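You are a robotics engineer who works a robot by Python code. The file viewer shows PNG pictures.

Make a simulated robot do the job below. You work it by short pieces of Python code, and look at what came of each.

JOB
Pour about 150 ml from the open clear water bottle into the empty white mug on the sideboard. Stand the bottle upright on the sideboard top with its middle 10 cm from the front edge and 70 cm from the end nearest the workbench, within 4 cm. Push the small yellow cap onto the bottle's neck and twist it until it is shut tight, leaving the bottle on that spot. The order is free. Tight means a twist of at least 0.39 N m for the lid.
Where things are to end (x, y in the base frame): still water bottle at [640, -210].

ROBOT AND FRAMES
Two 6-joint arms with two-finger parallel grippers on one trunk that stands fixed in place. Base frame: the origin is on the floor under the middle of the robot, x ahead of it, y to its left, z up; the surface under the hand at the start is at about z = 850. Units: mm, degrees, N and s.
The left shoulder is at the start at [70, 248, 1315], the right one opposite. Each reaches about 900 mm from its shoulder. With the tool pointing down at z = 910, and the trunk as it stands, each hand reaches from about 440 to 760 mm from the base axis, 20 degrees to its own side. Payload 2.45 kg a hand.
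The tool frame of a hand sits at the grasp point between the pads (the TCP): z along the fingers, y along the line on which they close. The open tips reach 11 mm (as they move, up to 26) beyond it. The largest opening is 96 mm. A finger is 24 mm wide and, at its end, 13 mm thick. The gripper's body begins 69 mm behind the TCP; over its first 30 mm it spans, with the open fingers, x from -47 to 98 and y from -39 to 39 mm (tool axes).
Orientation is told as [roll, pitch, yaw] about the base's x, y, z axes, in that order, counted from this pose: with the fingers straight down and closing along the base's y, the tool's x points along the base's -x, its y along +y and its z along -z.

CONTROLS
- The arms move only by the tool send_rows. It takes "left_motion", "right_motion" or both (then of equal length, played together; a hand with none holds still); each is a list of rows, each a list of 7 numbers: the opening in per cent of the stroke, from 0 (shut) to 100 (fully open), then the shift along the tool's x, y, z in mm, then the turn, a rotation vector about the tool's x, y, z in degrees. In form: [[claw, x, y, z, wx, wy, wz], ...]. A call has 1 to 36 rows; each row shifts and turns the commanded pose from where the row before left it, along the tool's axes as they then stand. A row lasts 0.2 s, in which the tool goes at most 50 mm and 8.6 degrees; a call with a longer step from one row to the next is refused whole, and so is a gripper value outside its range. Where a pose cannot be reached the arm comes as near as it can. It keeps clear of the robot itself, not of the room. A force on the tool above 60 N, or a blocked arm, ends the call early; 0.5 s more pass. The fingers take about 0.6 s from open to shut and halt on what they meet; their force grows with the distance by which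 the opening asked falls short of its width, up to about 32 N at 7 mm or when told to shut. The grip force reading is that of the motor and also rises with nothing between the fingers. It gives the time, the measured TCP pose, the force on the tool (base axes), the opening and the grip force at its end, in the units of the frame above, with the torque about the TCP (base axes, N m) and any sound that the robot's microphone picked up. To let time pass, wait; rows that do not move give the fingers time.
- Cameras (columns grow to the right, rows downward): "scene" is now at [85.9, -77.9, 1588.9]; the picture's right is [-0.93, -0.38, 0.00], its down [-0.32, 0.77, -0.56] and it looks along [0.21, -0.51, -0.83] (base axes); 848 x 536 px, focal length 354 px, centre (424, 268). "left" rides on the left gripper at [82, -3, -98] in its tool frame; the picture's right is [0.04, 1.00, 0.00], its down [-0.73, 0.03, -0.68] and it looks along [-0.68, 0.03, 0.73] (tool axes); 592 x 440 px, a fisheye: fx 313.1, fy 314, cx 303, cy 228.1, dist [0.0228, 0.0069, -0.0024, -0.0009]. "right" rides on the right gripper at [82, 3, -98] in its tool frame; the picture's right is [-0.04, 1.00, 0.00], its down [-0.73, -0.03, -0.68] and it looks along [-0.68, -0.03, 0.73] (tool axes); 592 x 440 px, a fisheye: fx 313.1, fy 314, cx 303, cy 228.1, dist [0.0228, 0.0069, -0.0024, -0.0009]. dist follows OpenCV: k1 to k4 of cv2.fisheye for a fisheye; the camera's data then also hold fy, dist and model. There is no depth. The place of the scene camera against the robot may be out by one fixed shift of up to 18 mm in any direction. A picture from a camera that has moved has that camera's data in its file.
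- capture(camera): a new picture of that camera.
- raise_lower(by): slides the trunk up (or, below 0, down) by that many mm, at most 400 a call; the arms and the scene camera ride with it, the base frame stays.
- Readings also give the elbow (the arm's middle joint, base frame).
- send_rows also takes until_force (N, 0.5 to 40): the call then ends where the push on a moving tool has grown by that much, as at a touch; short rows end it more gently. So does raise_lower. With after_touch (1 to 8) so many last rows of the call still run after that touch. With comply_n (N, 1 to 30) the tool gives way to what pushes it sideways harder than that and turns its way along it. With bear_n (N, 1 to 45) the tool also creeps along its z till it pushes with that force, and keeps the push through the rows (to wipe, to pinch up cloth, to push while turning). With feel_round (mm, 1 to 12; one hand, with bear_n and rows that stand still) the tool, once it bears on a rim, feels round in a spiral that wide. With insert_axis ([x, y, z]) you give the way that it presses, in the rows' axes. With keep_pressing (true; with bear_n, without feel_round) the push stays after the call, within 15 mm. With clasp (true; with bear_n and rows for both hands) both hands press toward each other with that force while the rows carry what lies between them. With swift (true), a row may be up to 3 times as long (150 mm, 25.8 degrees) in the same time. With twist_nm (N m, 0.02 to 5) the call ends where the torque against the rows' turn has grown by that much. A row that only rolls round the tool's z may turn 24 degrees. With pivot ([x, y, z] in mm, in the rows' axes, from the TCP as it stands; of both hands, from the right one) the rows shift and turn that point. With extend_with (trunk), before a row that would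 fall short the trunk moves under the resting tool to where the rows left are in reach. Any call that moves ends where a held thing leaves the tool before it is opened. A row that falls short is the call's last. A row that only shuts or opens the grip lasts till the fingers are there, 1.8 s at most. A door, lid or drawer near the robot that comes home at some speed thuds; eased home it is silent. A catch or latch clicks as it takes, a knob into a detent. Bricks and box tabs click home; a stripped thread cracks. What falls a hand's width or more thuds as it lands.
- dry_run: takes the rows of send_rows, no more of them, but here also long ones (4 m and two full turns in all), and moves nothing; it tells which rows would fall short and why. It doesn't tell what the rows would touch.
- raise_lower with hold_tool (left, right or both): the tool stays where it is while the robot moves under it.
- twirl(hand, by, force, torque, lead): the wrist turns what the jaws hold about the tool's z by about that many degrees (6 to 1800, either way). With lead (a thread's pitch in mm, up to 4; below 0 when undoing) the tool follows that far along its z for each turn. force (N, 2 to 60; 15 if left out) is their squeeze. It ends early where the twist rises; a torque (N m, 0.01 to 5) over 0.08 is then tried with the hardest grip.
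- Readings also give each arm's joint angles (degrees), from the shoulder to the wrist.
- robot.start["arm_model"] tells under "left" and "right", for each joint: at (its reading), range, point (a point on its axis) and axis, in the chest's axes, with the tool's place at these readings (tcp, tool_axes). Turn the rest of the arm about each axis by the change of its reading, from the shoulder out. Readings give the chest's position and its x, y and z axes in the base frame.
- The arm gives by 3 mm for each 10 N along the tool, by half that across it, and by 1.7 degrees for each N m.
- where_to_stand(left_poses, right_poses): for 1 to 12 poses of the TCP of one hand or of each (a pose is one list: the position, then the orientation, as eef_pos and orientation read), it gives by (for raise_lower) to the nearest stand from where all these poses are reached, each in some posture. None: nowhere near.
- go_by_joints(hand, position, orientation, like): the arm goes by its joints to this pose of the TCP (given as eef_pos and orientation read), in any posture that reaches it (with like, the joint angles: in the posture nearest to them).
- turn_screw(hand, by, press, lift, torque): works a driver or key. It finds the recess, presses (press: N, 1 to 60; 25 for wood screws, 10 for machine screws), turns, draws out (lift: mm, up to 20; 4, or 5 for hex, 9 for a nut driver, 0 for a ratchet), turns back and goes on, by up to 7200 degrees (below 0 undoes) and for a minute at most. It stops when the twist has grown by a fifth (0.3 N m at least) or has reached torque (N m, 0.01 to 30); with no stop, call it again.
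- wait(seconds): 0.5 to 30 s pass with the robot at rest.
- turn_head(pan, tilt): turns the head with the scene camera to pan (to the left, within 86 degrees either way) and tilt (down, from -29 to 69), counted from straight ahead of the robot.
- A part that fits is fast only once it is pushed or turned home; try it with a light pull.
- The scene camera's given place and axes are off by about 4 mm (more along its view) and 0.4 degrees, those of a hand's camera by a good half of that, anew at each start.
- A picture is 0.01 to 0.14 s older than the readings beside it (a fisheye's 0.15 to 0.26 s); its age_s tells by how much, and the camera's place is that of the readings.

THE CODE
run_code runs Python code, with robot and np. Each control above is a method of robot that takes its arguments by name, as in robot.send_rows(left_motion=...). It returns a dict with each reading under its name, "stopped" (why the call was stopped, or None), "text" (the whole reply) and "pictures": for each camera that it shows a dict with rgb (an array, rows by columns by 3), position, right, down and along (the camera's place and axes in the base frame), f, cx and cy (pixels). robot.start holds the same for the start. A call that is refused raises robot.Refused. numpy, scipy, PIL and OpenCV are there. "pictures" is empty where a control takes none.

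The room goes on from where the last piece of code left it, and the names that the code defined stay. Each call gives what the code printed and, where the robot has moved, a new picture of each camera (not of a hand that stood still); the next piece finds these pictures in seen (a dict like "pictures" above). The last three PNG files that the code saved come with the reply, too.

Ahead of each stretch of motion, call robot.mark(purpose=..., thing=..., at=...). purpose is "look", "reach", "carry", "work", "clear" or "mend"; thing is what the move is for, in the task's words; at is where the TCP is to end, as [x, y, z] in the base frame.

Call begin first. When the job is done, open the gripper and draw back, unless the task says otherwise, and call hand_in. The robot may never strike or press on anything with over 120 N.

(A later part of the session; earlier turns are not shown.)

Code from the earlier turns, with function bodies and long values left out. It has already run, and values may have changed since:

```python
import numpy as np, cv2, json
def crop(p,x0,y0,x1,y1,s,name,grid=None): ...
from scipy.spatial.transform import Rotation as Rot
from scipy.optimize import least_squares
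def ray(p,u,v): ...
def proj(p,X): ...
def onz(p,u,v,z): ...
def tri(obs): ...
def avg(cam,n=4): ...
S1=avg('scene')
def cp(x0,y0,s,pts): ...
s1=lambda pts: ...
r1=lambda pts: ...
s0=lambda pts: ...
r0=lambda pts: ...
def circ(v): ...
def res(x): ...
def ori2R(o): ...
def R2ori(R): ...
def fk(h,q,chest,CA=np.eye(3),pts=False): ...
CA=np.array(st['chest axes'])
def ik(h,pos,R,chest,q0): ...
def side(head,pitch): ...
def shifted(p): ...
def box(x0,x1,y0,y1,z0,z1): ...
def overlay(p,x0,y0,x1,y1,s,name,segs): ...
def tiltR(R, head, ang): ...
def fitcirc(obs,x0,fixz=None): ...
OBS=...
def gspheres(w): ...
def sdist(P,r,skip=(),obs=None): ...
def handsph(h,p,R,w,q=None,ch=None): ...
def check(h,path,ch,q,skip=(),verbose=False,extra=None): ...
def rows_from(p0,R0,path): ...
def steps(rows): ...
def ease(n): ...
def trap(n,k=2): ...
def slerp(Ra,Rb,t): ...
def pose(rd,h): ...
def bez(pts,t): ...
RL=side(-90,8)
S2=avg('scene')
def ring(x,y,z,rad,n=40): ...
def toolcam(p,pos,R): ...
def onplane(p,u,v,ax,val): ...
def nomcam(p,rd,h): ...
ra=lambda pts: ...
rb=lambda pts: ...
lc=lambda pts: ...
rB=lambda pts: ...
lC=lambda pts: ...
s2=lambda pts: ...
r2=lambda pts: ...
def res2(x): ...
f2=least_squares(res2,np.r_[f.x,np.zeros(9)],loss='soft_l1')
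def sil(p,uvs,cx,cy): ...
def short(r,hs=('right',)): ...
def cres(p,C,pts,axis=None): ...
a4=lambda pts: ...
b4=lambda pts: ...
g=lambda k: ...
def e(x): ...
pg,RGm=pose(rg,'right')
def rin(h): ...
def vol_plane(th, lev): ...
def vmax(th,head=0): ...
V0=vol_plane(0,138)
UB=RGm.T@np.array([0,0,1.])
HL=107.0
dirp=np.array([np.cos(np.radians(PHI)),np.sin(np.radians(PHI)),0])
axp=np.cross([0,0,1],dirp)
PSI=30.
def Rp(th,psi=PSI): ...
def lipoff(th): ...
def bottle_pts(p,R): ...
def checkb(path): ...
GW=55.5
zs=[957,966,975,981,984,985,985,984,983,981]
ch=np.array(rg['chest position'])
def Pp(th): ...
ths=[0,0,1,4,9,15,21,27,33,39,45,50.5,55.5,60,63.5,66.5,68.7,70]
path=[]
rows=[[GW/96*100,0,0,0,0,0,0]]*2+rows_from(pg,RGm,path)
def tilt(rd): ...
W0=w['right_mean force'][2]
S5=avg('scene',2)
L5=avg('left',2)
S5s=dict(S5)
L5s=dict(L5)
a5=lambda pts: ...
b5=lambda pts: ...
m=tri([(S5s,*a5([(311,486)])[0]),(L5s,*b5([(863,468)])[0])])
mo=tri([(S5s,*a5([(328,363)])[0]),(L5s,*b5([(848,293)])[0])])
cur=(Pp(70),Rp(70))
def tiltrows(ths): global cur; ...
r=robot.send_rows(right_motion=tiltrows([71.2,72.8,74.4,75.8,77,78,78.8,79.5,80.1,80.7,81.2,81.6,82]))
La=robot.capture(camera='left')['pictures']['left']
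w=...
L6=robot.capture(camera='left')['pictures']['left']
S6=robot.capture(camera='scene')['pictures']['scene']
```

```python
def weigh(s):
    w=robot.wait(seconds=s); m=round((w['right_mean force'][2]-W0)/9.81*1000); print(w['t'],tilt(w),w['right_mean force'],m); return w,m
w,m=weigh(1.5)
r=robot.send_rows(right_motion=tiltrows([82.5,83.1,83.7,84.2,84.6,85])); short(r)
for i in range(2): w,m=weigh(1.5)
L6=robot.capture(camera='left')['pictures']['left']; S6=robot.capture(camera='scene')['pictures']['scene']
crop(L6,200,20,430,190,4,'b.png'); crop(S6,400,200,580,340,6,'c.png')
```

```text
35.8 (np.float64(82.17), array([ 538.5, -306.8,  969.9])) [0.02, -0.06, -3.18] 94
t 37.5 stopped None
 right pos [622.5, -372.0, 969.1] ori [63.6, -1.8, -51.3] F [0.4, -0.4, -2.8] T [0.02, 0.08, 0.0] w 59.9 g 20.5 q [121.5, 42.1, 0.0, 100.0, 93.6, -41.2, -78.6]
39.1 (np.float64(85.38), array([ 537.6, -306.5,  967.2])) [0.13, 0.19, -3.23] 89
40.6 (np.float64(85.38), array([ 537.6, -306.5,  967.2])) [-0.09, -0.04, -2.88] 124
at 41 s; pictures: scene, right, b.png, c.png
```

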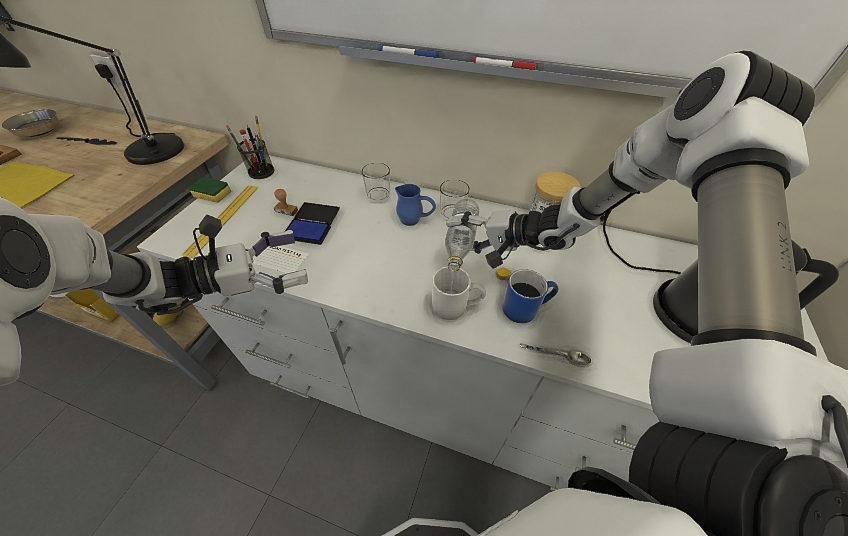

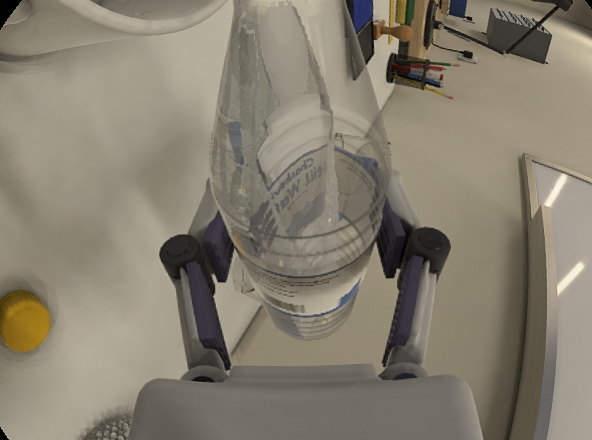

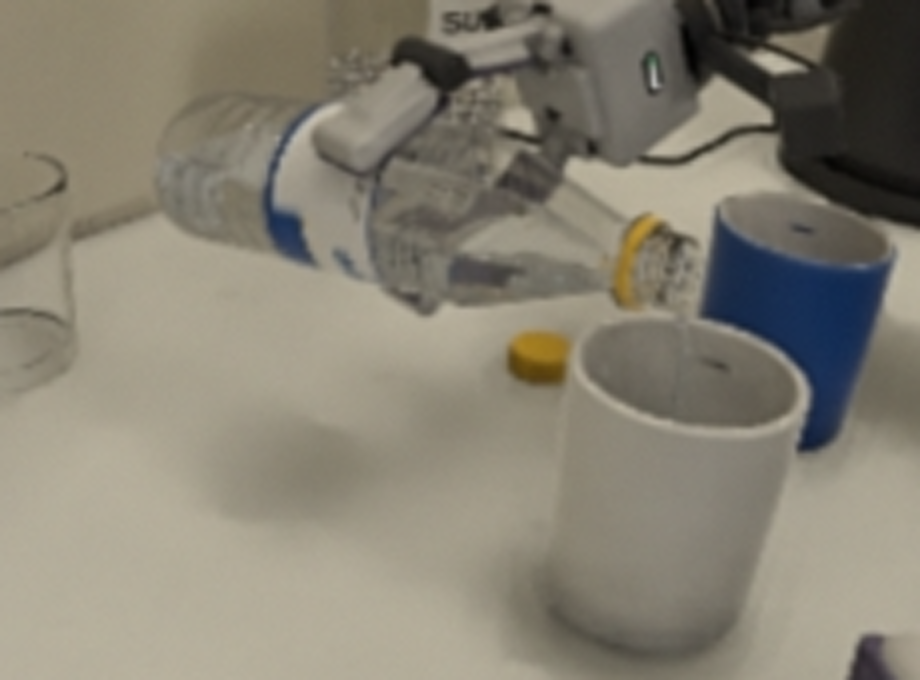

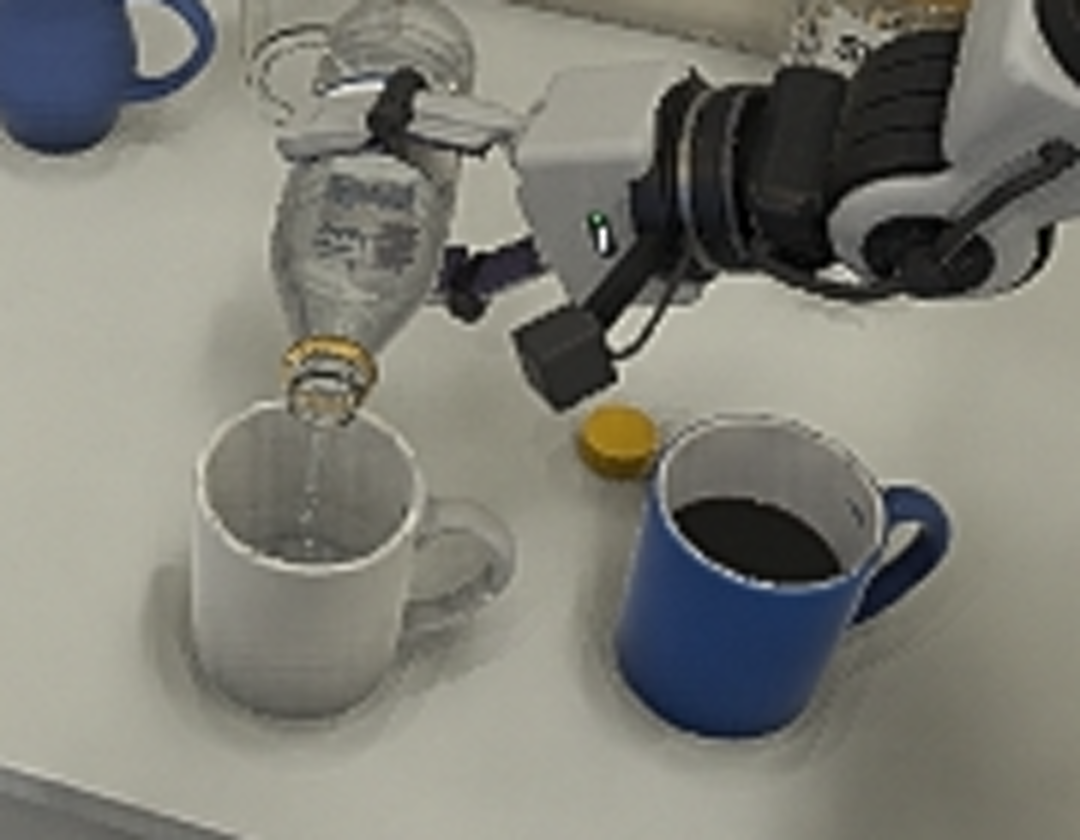

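```python
w,m=weigh(4)
S7=avg('scene',4); R7=avg('right',2); L7=avg('left',2)
def wallz(p,u,v,cx,cy,rad):
    o,d=ray(p,u,v); a=d[0]**2+d[1]**2; ox,oy=o[0]-cx,o[1]-cy; b=ox*d[0]+oy*d[1]; c=ox*ox+oy*oy-rad*rad
    t=(-b+np.sqrt(b*b-a*c))/a; return (o+d*t).round(1)
def sh(p): q=dict(p); q['position']=p['position']+f2.x[:3]; return q
print('floor',wallz(sh(S1),*s1([(250,803)])[0],529.6,-298,35))
crop(S7,425,255,480,305,16,'a.png',5); crop(S2,425,255,480,305,16,'b.png',5)
overlay(sh(S7),425,255,480,305,16,'c.png',[ring(529.6,-298,z,35) for z in (877,887,897,907,945.5)])
```

```text
48.8 (np.float64(85.38), array([ 537.5, -306.5,  967.3])) [-0.06, -0.1, -2.72] 141
floor [ 561.1 -313.3  858.6]
at 49 s; pictures: scene, a.png, b.png, c.png
```

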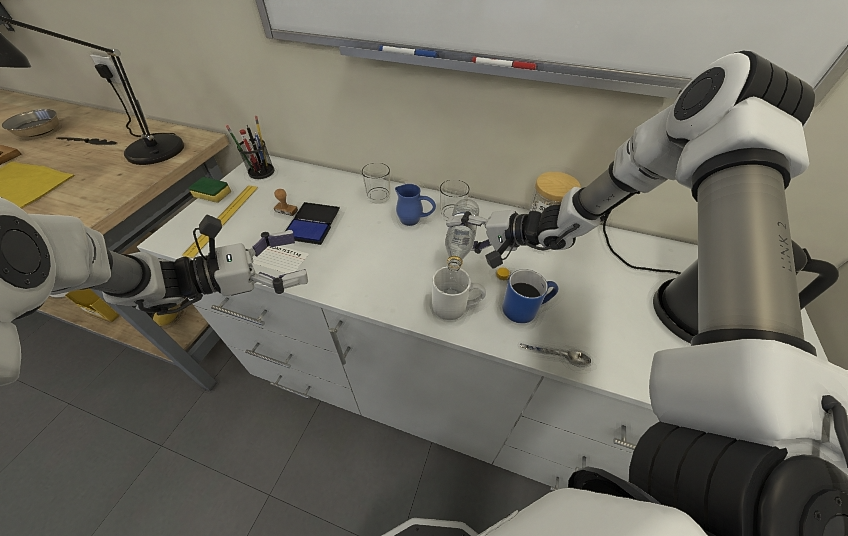

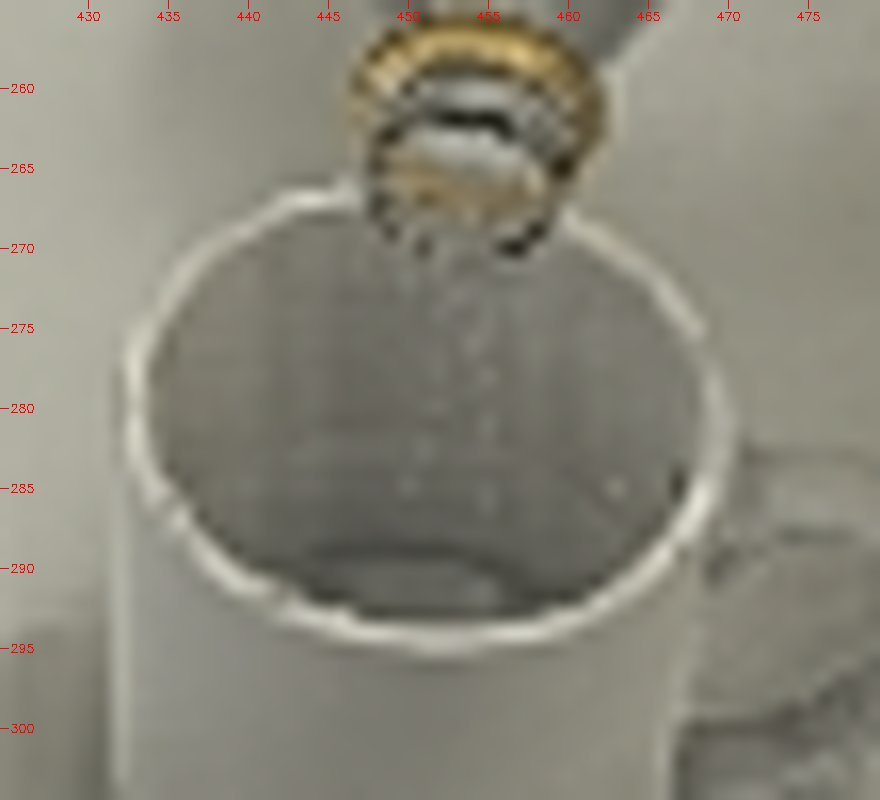

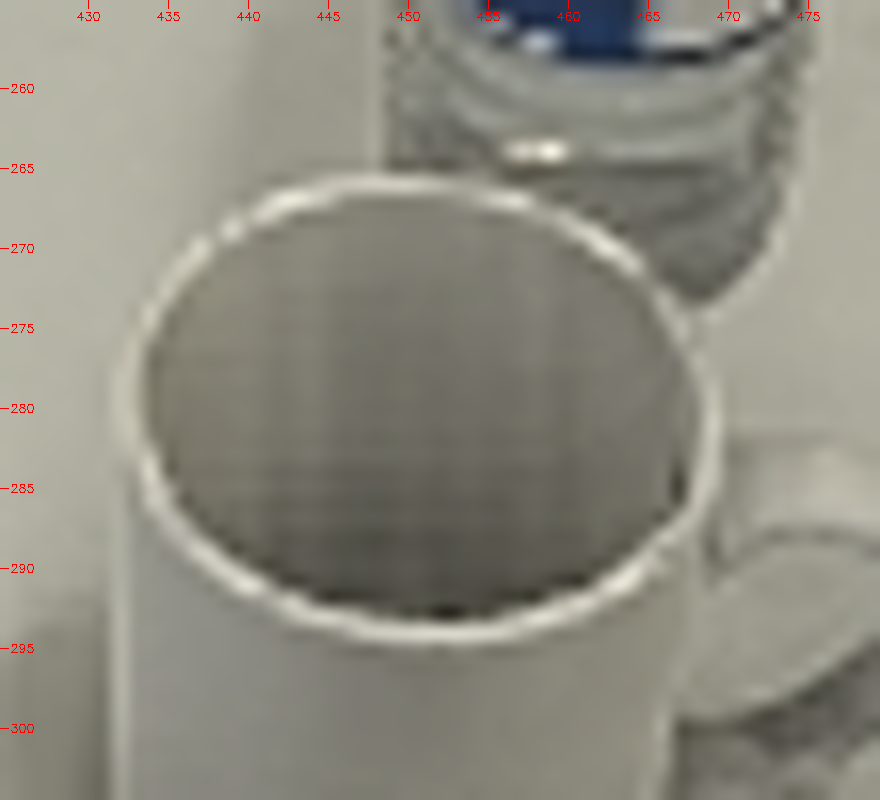

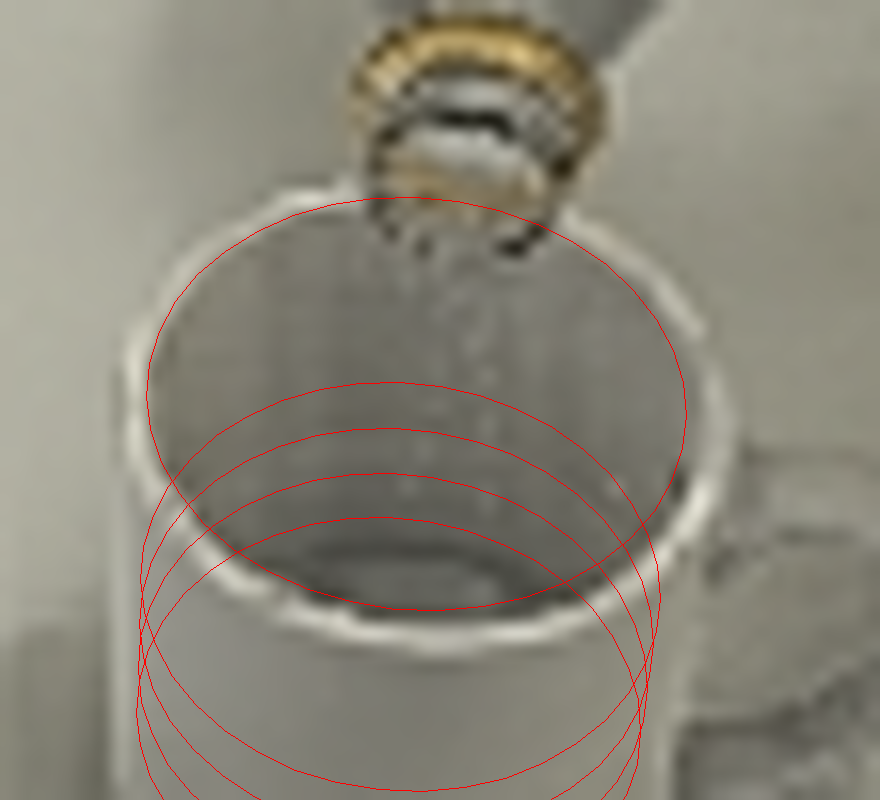

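```python
TG=np.array([635,-208,953.])
PSI2=40.
path=[(Pp(t),Rp(t),GW) for t in (83,79,74,69)]
ths=[63,56.5,50,43,36,29,22.5,16.5,11,6.5,3,1,0,0]
ss=[0.01,0.04,0.09,0.16,0.25,0.36,0.48,0.6,0.72,0.83,0.91,0.97,0.995,1]
zz=[962,969,975,980,984,986,986,985,983,980,976,972,969,967]
for t,s_,z in zip(ths,ss,zz):
    xy=bez([Pp(69)[:2],[645,-340],TG[:2]],s_)
    path.append((np.r_[xy,z],Rp(t,PSI+(PSI2-PSI)*s_),GW))
checkb(path)
qs=check('right',path[3::2]+[(TG,Rp(0,PSI2),80)],ch,np.array(w['right_joint angles']),skip=('bottle','neck'))
rows=rows_from(*cur,path); print(steps(rows)); print(robot.dry_run(right_motion=rows)['text'])
```

```text
bottle {'wmug': (13, 2), 'whandle': (43, 0), 'table': (11, 17)}
ik err 0.0 {'wmug': (25, 8), 'whandle': (56, 0), 'bmug': (41, 0), 'bhandle': (67, 0), 'sugar': (23, 3), 'table': (57, 0)}
(array([ 2.6,  5.1,  5.1,  3.5,  7.4,  7.4,  7.4,  8.4, 10.6, 14. , 17.7,
       20.6, 23.5, 24.2, 19.4, 15.7,  7.2,  2.4]), array([2. , 4. , 5. , 5. , 6. , 6.5, 6.5, 7. , 7.1, 7.1, 6.6, 6.1, 5.6,
       4.6, 3.6, 2.1, 1. , 0. ]))
every row is in reach
at 53 s; pictures: scene
```

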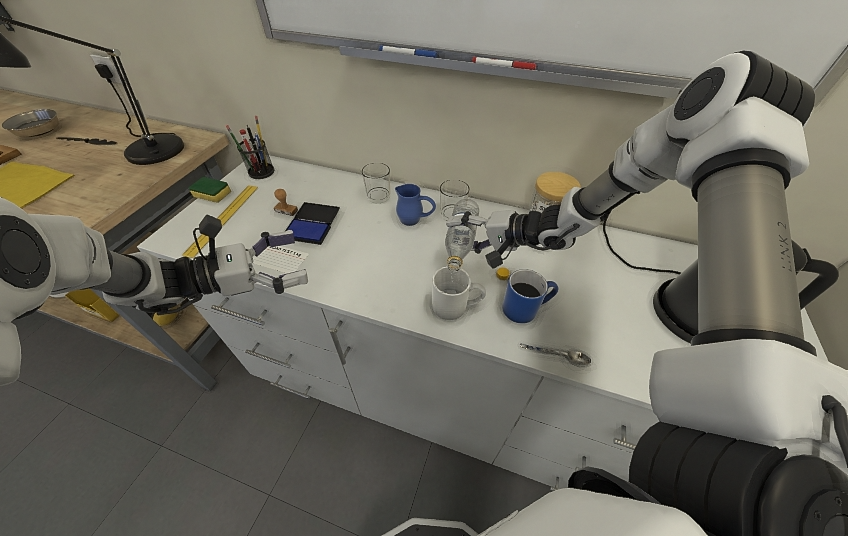

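```python
robot.mark(purpose="carry",thing="clear water bottle to its spot",at=TG.tolist())
r=robot.send_rows(right_motion=rows); short(r); cur=path[-1][:2]
w=robot.wait(seconds=2); short(w); print((w['right_mean force'][2]-W0)/9.81*1000)
R8=nomcam(avg('right',3),w,'right'); S8=avg('scene',4); L8=nomcam(avg('left',3),w,'left')
crop(R8,190,0,420,350,4,'a.png',20); crop(L8,230,0,380,230,5,'b.png',10)
e_=S8['rgb'][255:305,425:480].astype(float); e_=np.clip((e_-70)*3.5,0,255).astype(np.uint8)
im=S8['rgb'].copy(); im[255:305,425:480]=e_; crop(im,425,255,480,305,16,'c.png',5)
```

```text
t 57.6 stopped None
 right pos [635.1, -207.8, 963.9] ori [-0.7, 74.6, -92.8] F [0.8, -0.2, -2.6] T [-0.05, 0.0, 0.01] w 59.9 g 19.9 q [101.8, 17.5, 0.0, 67.3, 67.1, -82.6, 33.8]
t 59.6 stopped None
 right pos [635.2, -208.0, 964.0] ori [-0.8, 74.6, -92.9] F [0.0, 0.2, -2.6] T [0.02, 0.0, -0.01] w 59.9 g 20.4 q [101.8, 17.5, 0.0, 67.3, 67.0, -82.6, 33.8] meanF [0.08, 0.0, -2.56]
156.98267074413857
at 60 s; pictures: scene, right, a.png, b.png, c.png
```

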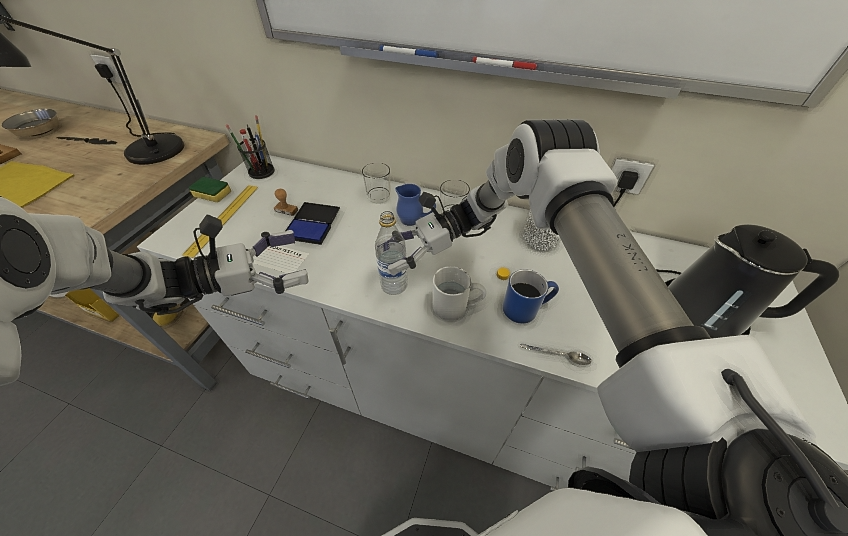

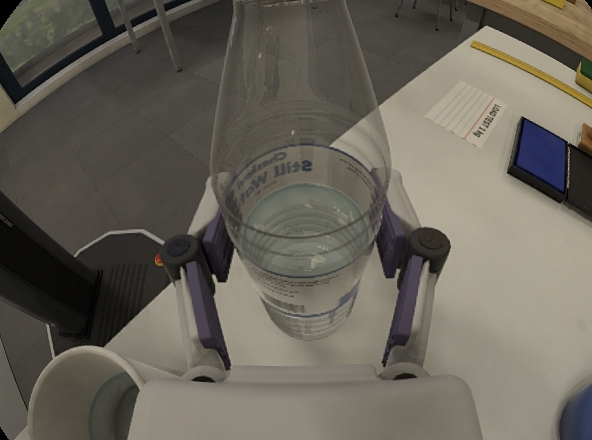

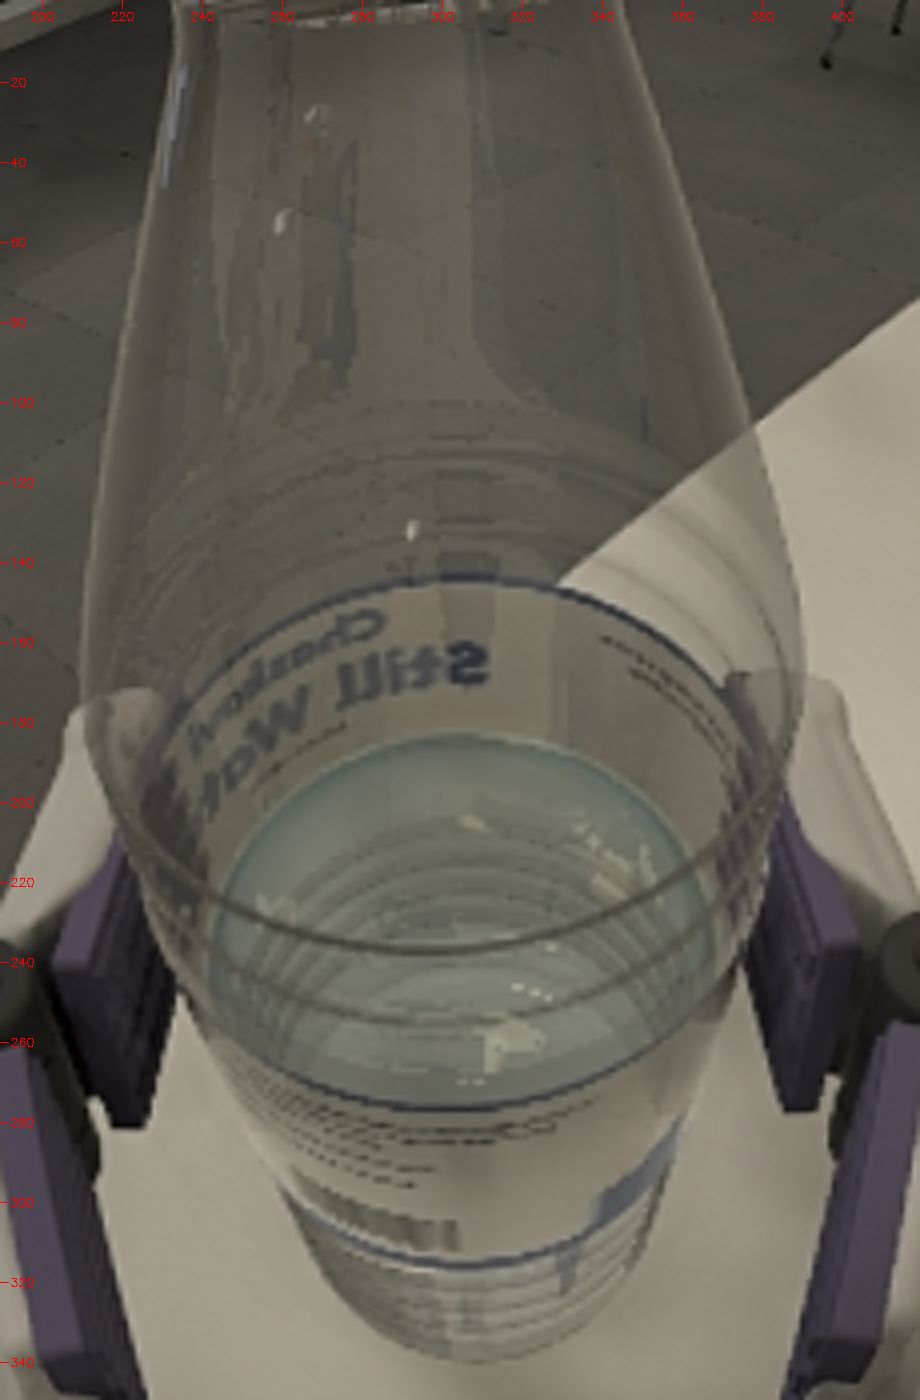

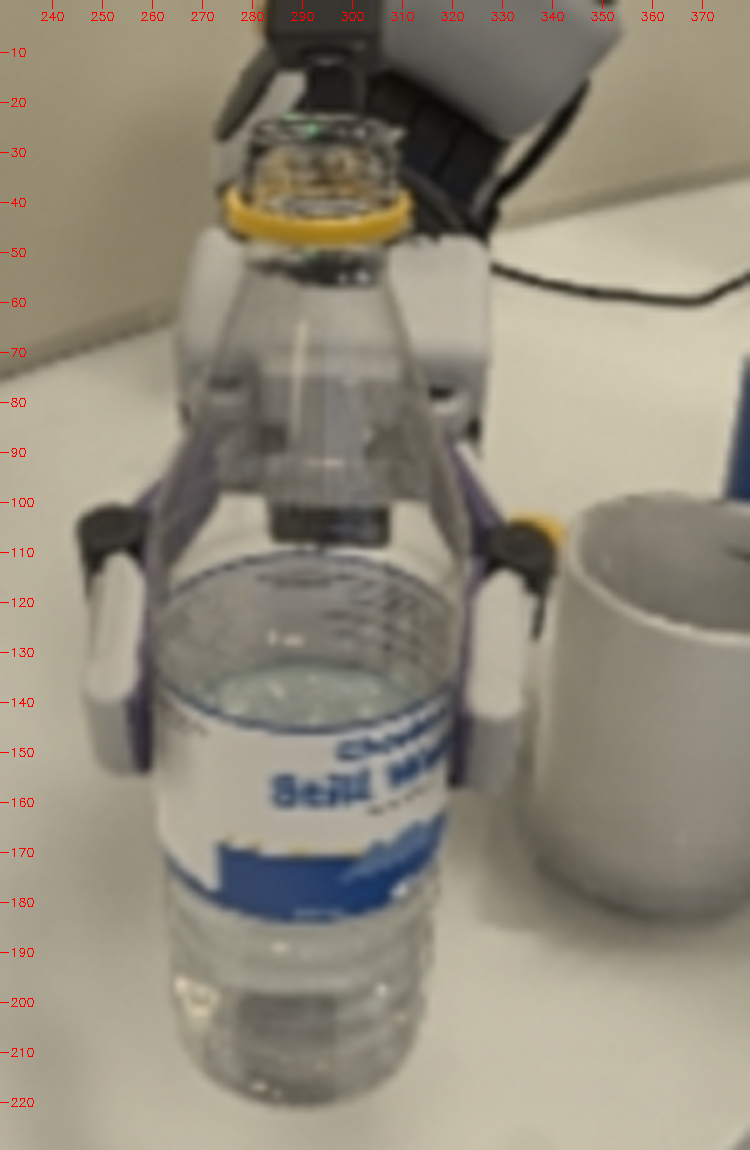

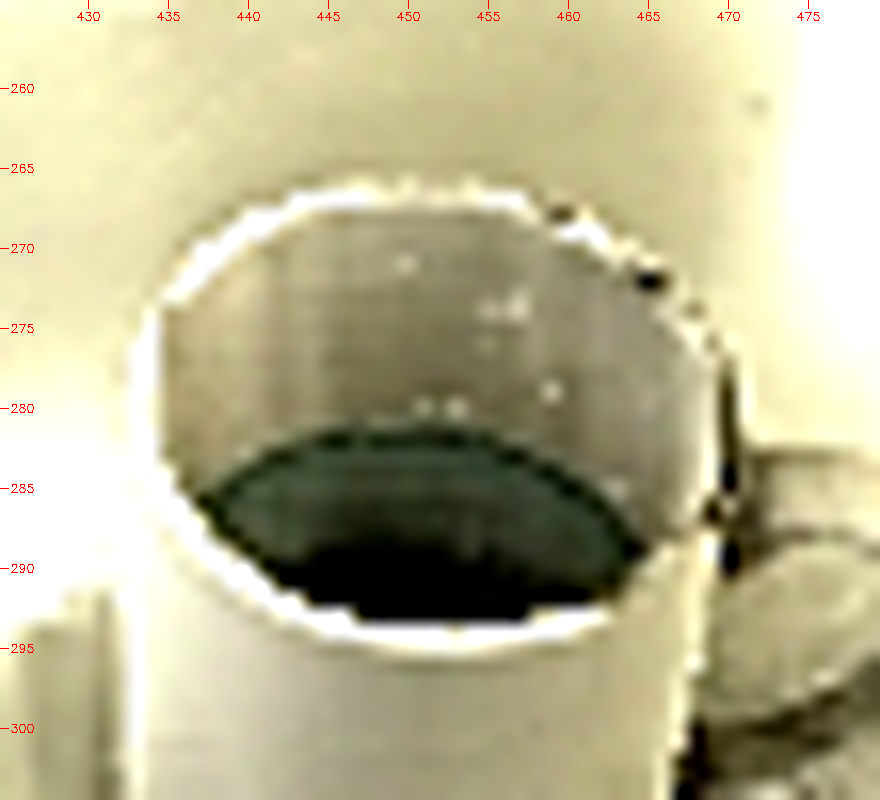

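```python
pw,Rw=pose(w,'right')
wp=b4([(470,733),(360,755),(270,815),(218,900),(580,755),(665,820),(712,900)])
lp=b4([(470,575),(300,615),(190,705),(620,608),(720,690),(440,1110),(300,1083),(580,1083)])
s=least_squares(lambda x:cres(R8,(x[0],x[1],x[2],30.3),wp)+cres(R8,(x[0],x[1],x[3],31.3),lp),[635,-208,950,970]); print(s.x.round(1),np.round(s.fun,1))
lev=109.0+(s.x[2]-s.x[3]); print('level',lev,'poured',V0-vol_plane(0,lev))
z=wallz(sh(S8),*cp(425,255,16,[(395,428)])[0],529.6,-298,35)[2]; print(z,np.pi*35**2*(z-858.6)/1000)
print(tilt(w))
```

```text
[ 635.  -208.5  946.6  973. ] [-1.1 -0.6  0.2  1.4 -0.9  0.9  1.4 -1.  -0.   1.1 -1.   0.5 -0.6 -0.8
  0.2]
level 82.6184329916216 poured 163.77639211375728
897.2 148.55020862499345
(np.float64(0.4), array([ 634.3, -196.5, 1070.9]))
at 60 s; pictures: none, as the robot has not moved
```

```python
Rt=Rp(0,PSI2)
path=[(np.r_[TG[:2],z],Rt,GW) for z in (960,956.5,954.5,953,951.8,950.6,949.4,948.2,947)]
rows=rows_from(pw,Rw,path)
robot.mark(purpose="carry",thing="clear water bottle to its spot",at=TG.tolist())
r=robot.send_rows(right_motion=rows,until_force=2.5); short(r); print(tilt(r)); print(r['text'][:300])
```

```text
t 61.6 stopped stopped in row 8 (right hand): the force on the tool changed by as much as was asked; the commanded pose now lies on the row's line, as far along as the tool got
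 right pos [634.0, -207.9, 953.3] ori [-0.5, 75.1, -92.0] F [-0.1, -0.5, -2.7] T [0.01, -0.03, 0.03] w 59.9 g 20.8 q [99.6, 17.2, 0.0, 65.1, 67.4, -83.8, 33.5]
(np.float64(0.16), array([ 625. , -214.4, 1060.3]))
t: 61.6
left_eef_pos: [628.4, -19.6, 1049.7]
left_orientation: [0.1, 82.1, 89.9]
left_contact_force: [-0.7, 0.2, -0.5]
left_ft_torque: [0.0, -0.01, 0.01]
left_grip_width: 95.8
left_grasp_force: 0.1
left_joint angles: [111.3, -7.6, 0.0, 78.3, 93.1, -81.9, 32.9]
left_elbow: [431.3, 195.9, 1325.2]
righ
at 62 s; pictures: scene, right
```

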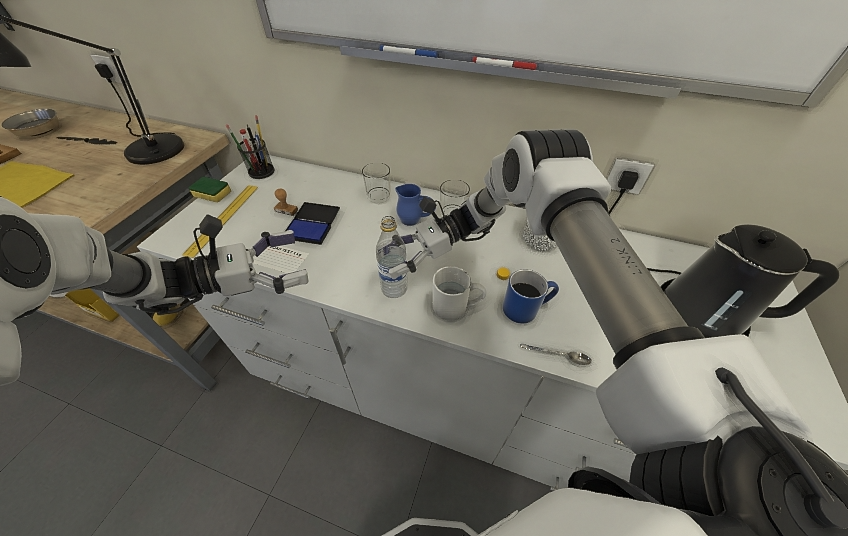

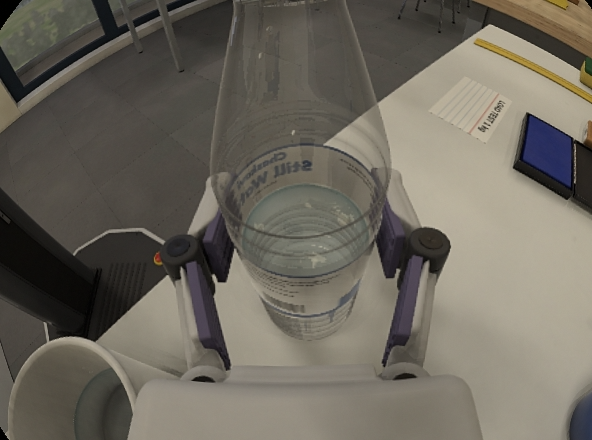

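```python
rp=r; pw,Rw=pose(r,'right'); pl,Rl=pose(r,'left'); ch=np.array(r['chest position'])
L9=nomcam(avg('left',3),r,'left'); crop(L9,230,0,380,240,5,'b.png',10)
OBS['bottle']=(634,-208,32,990); OBS['neck']=(634,-208,20,1062)
def down(camdir): return ori2R([0,0,camdir-180])
CAP=np.array([556.6,-461.2,0]); Rc=down(-122); Ph=CAP+[0,0,935]
q0=np.array(r['right_joint angles'])
back=[(pw+[0,0,-0.8],Rw,GW),(pw+[0,0,-0.8],Rw,70),(pw+[0,0,-0.8],Rw,82)]+[(pw-d*Rw[:,2]+[0,0,u],Rw,82) for d,u in((6,0),(22,3),(44,9))]
qa=ik('right',back[-1][0],Rw,ch,q0)[0]; qb=ik('right',Ph,Rc,ch,[112,28,0,82,-21,-29,-60])[0]; print(qa.round(),qb.round())
rv=Rot.from_matrix(Rw.T@Rc).as_rotvec(degrees=True); print(rv,np.linalg.norm(rv))
N=23; tt=trap(N,1)
pa=back[-1][0]
ctrl=[pa,pa+[-5,-115,75],[560,-420,1040],Ph+[0,0,50],Ph]
mv=[(bez(ctrl,t),slerp(Rw,Rc,t),82-34*min(1,max(0,(t-0.3)/0.4))) for t in tt]
pathR=back+mv
check('right',pathR,ch,q0,verbose=True); print(steps(rows_from(pw,Rw,pathR)))
check('right',[(CAP+[0,0,z],Rc,48) for z in(900,876)],ch,qb,skip=('cap',))
```

```text
[101.  22.   0.  62.  63. -87.  37.] [125.  31.   0.  89. -31. -36. -59.]
[  93.75050869  -25.69159154 -122.03352387] 156.0172961650419
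0 [ 634. -208.  952.] [ 99.  17.   0.  64.  67. -84.  34.] 0.0
1 [ 634. -208.  952.] [ 99.  17.   0.  64.  67. -84.  34.] 0.0
2 [ 634. -208.  952.] [ 99.  17.   0.  64.  67. -84.  34.] 0.0
3 [ 634. -214.  955.] [ 99.  18.   0.  64.  67. -85.  34.] 0.0
4 [ 633. -229.  962.] [100.  20.   0.  63.  65. -86.  35.] 0.0
5 [ 633. -250.  974.] [101.  22.   0.  62.  63. -87.  37.] 0.0
6 [ 632. -261.  980.] [100.  22.   0.  59.  60. -89.  36.] 0.0
7 [ 630. -280.  992.] [100.  23.   0.  54.  56. -94.  34.] 0.0
8 [ 626. -298. 1001.] [ 99.  24.   0.  49.  51. -99.  32.] 0.0
9 [ 622. -315. 1009.] [  99.   24.    0.   44.   47. -103.   28.] 0.0
10 [ 617. -331. 1015.] [  98.   25.    0.   39.   44. -107.   24.] 0.0
11 [ 612. -345. 1020.] [  97.   25.    0.   36.   40. -110.   19.] 0.0
12 [ 606. -359. 1022.] [  97.   25.    0.   33.   35. -112.   13.] 0.0
13 [ 600. -372. 1024.] [  98.   25.    0.   32.   31. -113.    7.] 0.0
14 [ 594. -383. 1024.] [  99.   25.    0.   33.   26. -112.   -0.] 0.0
15 [ 588. -394. 1022.] [ 101.   25.    0.   35.   21. -110.   -7.] 0.0
16 [ 583. -404. 1019.] [ 103.   26.    0.   38.   15. -107.  -14.] 0.0
17 [ 578. -413. 1016.] [ 106.   26.    0.   42.   11. -103.  -20.] 0.0
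18 [ 574. -421. 1011.] [108.  26.   0.  47.   6. -98. -26.] 0.0
19 [ 570. -429. 1005.] [111.  26.   0.  51.   2. -92. -32.] 0.0
20 [ 566. -436.  999.] [113.  27.   0.  56.  -2. -86. -36.] 0.0
21 [ 563. -442.  992.] [116.  27.   0.  61.  -5. -80. -41.] 0.0
22 [ 561. -447.  984.] [118.  27.   0.  66.  -9. -74. -45.] 0.0
23 [ 559. -452.  975.] [120.  28.   0.  70. -12. -67. -48.] 0.0
24 [ 558. -455.  967.] [121.  29.   0.  75. -16. -60. -52.] 0.0
25 [ 557. -458.  958.] [123.  29.   0.  79. -19. -53. -54.] 0.0
26 [ 557. -460.  949.] [124.  30.   0.  83. -23. -46. -57.] 0.0
27 [ 557. -461.  940.] [125.  31.   0.  87. -28. -39. -58.] 0.0
28 [ 557. -461.  935.] [125.  31.   0.  89. -31. -36. -59.] 0.0
ik err 0.0 {'wmug': (22, 4), 'whandle': (60, 24), 'bmug': (20, 28), 'sugar': (31, 8), 'cap': (47, 28), 'bottle': (-4, 0), 'neck': (8, 0), 'table': (58, 28), 'wall': (28, 14)}
(array([ 0.8,  0. ,  0. ,  6.3, 17. , 24.2, 12.2, 22.8, 20.8, 19.1, 17.5,
       16.2, 15. , 14. , 13. , 12.3, 11.6, 11.1, 10.6, 10.3, 10. ,  9.8,
        9.7,  9.6,  9.5,  9.4,  9.3,  9.2,  4.6]), array([0. , 0. , 0. , 0. , 0. , 0. , 3.5, 7.1, 7.1, 7.1, 7.1, 7.1, 7.1,
       7.1, 7.1, 7.1, 7.1, 7.1, 7.1, 7.1, 7.1, 7.1, 7.1, 7.1, 7.1, 7.1,
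       7.1, 7.1, 3.5]))
ik err 0.0 {'whandle': (61, 1), 'bmug': (20, 0), 'bhandle': (48, 1), 'sugar': (50, 0), 'table': (-1, 1)}
at 62 s; pictures: b.png
```

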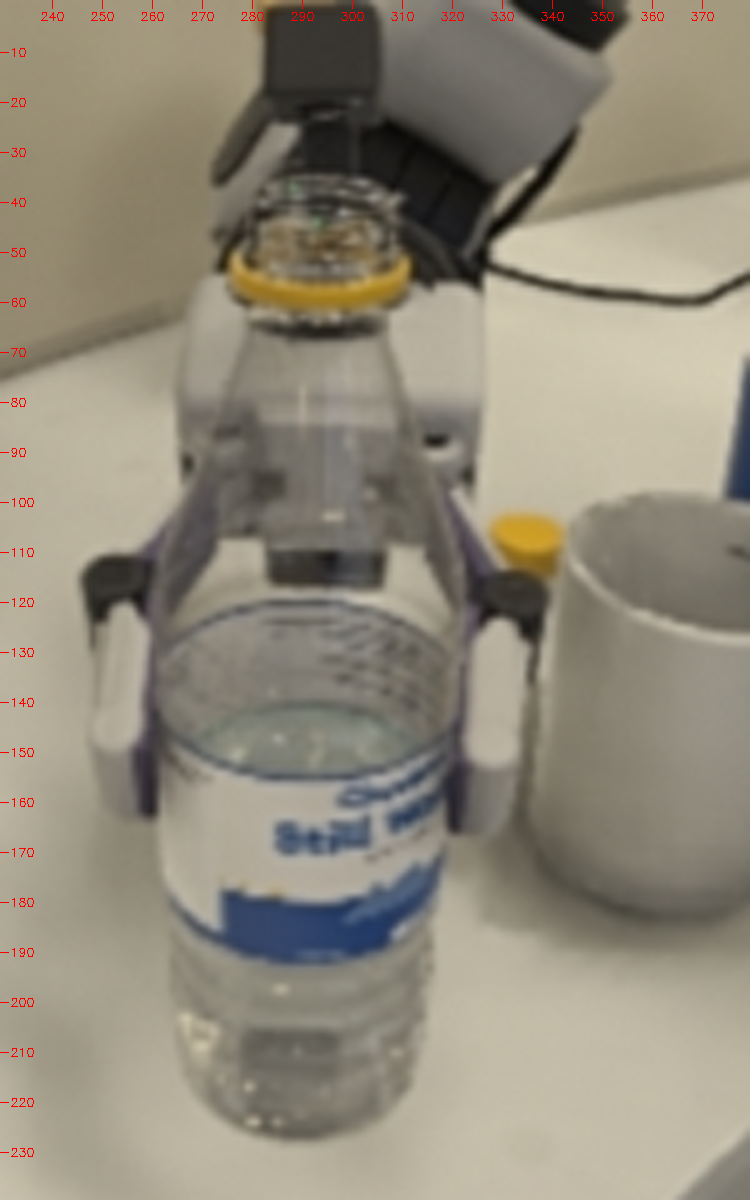

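```python
def resample(fn,maxr=8.0,maxd=42,k=1,n0=None):
    ts=np.linspace(0,1,201); P=[fn(t) for t in ts]
    c=np.r_[0,np.cumsum([max(np.linalg.norm(b[0]-a[0])/maxd,Rot.from_matrix(a[1].T@b[1]).magnitude()*57.3/maxr) for a,b in zip(P,P[1:])])]
    n=n0 or int(np.ceil(c[-1]))+k
    return [fn(np.interp(s*c[-1],c,ts)) for s in trap(n,k)]
Ra=fk('right',qa,ch,CA)[1]
def fn(t):
    q=qa*(1-t)+qb*t; return (bez(ctrl,t),fk('right',q,ch,CA)[1],82-34*min(1,max(0,(t-0.3)/0.4)))
ctrl=[pa,pa+[-3,-85,55],[570,-430,1020],Ph+[0,0,45],Ph]
mv=resample(fn); mv[-1]=(Ph,Rc,48)
pathR=back+mv
check('right',pathR,ch,q0,verbose=True); print(steps(rows_from(pw,Rw,pathR)))
# bottle as seen by the left camera
b9=lambda pts:cp(230,0,5,pts)
rg9=b9([(230,268),(411,268),(320,297)]); l19=b9([(310,600),(200,630),(420,632),(300,776),(200,752),(410,752)]); l09=b9([(295,963),(210,943),(390,940)]); ba9=b9([(295,1138),(220,1115),(380,1108)])
s=least_squares(lambda x:cres(L9,(x[0],x[1],x[2]+109,31.3),l19)+cres(L9,(x[0],x[1],x[2]+60,31.3),l09)+cres(L9,(x[0],x[1],x[2]+5,30.8),ba9)+cres(L9,(x[0],x[1],x[2]+198,16.4),rg9),[634,-208,850]); print(s.x.round(1),np.round(s.fun,1))
```

```text
0 [ 634. -208.  952.] [ 99.  17.   0.  64.  67. -84.  34.] 0.0
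1 [ 634. -208.  952.] [ 99.  17.   0.  64.  67. -84.  34.] 0.0
2 [ 634. -208.  952.] [ 99.  17.   0.  64.  67. -84.  34.] 0.0
3 [ 634. -214.  955.] [ 99.  18.   0.  64.  67. -85.  34.] 0.0
4 [ 633. -229.  962.] [100.  20.   0.  63.  65. -86.  35.] 0.0
5 [ 633. -250.  974.] [101.  22.   0.  62.  63. -87.  37.] 0.0
6 [ 632. -260.  980.] [102.  22.   0.  62.  60. -87.  35.] 0.0
7 [ 630. -279.  989.] [104.  24.   0.  61.  53. -86.  33.] 0.0
8 [ 626. -298.  997.] [106.  25.   0.  60.  47. -85.  30.] 0.0
9 [ 621. -316. 1003.] [108.  26.   0.  59.  41. -85.  26.] 0.0
10 [ 615. -333. 1006.] [110.  27.   0.  59.  36. -85.  21.] 0.0
11 [ 609. -349. 1009.] [111.  27.   0.  59.  30. -84.  17.] 0.0
12 [ 603. -364. 1009.] [113.  28.   0.  59.  25. -83.  11.] 0.0
13 [ 597. -378. 1009.] [114.  29.   0.  60.  20. -82.   6.] 0.0
14 [ 591. -391. 1007.] [116.  29.   0.  61.  16. -80.   1.] 0.0
15 [ 586. -403. 1005.] [117.  29.   0.  63.  12. -78.  -5.] 0.0
16 [ 581. -413. 1001.] [118.  30.   0.  65.   7. -75. -11.] 0.0
17 [ 576. -423.  997.] [119.  30.   0.  67.   4. -72. -16.] 0.0
18 [ 572. -431.  992.] [120.  30.   0.  69.  -0. -69. -21.] 0.0
19 [ 568. -438.  987.] [121.  31.   0.  71.  -4. -66. -27.] 0.0
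20 [ 565. -444.  981.] [122.  31.   0.  74.  -7. -62. -32.] 0.0
21 [ 562. -449.  974.] [123.  31.   0.  76. -11. -58. -36.] 0.0
22 [ 560. -454.  968.] [124.  31.   0.  79. -14. -54. -41.] 0.0
23 [ 559. -457.  961.] [124.  31.   0.  81. -18. -50. -45.] 0.0
24 [ 558. -459.  954.] [125.  31.   0.  84. -21. -46. -50.] 0.0
25 [ 557. -460.  946.] [125.  31.   0.  86. -25. -42. -54.] 0.0
26 [ 557. -461.  939.] [125.  31.   0.  88. -29. -38. -57.] 0.0
27 [ 557. -461.  935.] [125.  31.   0.  89. -31. -36. -59.] 0.0
ik err 0.0 {'wmug': (22, 4), 'whandle': (60, 21), 'bmug': (20, 27), 'sugar': (45, 8), 'cap': (47, 27), 'bottle': (-4, 0), 'neck': (8, 0), 'table': (58, 27)}
(array([ 0.8,  0. ,  0. ,  6.3, 17. , 24.2, 11.4, 21.7, 20.5, 19.4, 18.4,
       17.4, 16.3, 15.3, 14.2, 13.2, 12.3, 11.3, 10.5,  9.7,  9. ,  8.5,
        8.1,  7.8,  7.6,  7.5,  7.5,  3.8]), array([0. , 0. , 0. , 0. , 0. , 0. , 3.8, 7.7, 7.7, 7.7, 7.7, 7.7, 7.7,
       7.7, 7.7, 7.7, 7.7, 7.7, 7.7, 7.7, 7.7, 7.7, 7.7, 7.7, 7.7, 7.7,
       7.7, 3.8]))
[ 638.  -199.8  856.8] [-0.7  0.8 -0.2  0.1  0.2  0.6  0.3 -0.2  0.9 -1.2 -0.8  0.5  1.1 -0.1
 -1.3]
at 62 s; pictures: none, as the robot has not moved
```

```python
PLp=np.array([637,-128,930.])
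tl=np.r_[np.zeros(2),ease(16),np.ones(len(pathR)-18)]
pathL=[(bez([pl,[633,-65,965],PLp],t),slerp(Rl,RL,t),96) for t in tl]
check('left',pathL[::3],ch,np.array(r['left_joint angles']))
rowsR=rows_from(pw,Rw,pathR); rowsL=rows_from(pl,Rl,pathL)
d=robot.dry_run(left_motion=rowsL,right_motion=rowsR)['text']; print(d)
if 'every row' in d:
    robot.mark(purpose="clear",thing="clear water bottle",at=pa.round().tolist())
    r=robot.send_rows(right_motion=rowsR[:3]); short(r)
    robot.mark(purpose="reach",thing="small yellow cap (left hand: the bottle, to steady it)",at=[556.6,-461.2,876])
    r=robot.send_rows(left_motion=rowsL[3:] if False else rows_from(pl,Rl,pathL[3:]),right_motion=rowsR[3:]); short(r,('right','left'))
    R10=nomcam(avg('right',3),r,'right'); L10=nomcam(avg('left',3),r,'left'); r10=r
    crop(R10,200,130,410,330,5,'a.png',20); crop(L10,180,0,420,270,4,'b.png',20)
```

```text
ik err 0.0 {'bottle': (49, 6), 'neck': (61, 6), 'table': (42, 6)}
every row is in reach
t 62.7 stopped None
 right pos [635.9, -207.0, 951.8] ori [-0.8, 75.4, -92.3] F [1.0, -0.2, -0.2] T [0.02, 0.0, 0.02] w 82.4 g 0.4 q [99.2, 17.1, 0.0, 64.6, 67.6, -84.1, 33.7] meanF [-0.15, -0.04, 0.06]
t 68.8 stopped None
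 right pos [555.4, -460.4, 935.8] ori [0.2, 0.1, 57.8] F [-0.1, 0.5, 1.0] T [-0.01, 0.0, 0.02] w 47.5 g 0.0 q [125.8, 31.2, 0.0, 90.3, -31.4, -35.4, -57.6]
 left pos [637.3, -128.6, 930.5] ori [-0.1, 82.0, 89.9] F [0.6, -0.3, -0.2] T [0.02, 0.02, -0.02] w 95.8 g 0.1 q [90.4, -17.0, 0.0, 53.4, 99.0, -73.7, 36.6]
at 69 s; pictures: scene, right, left, a.png, b.png
```

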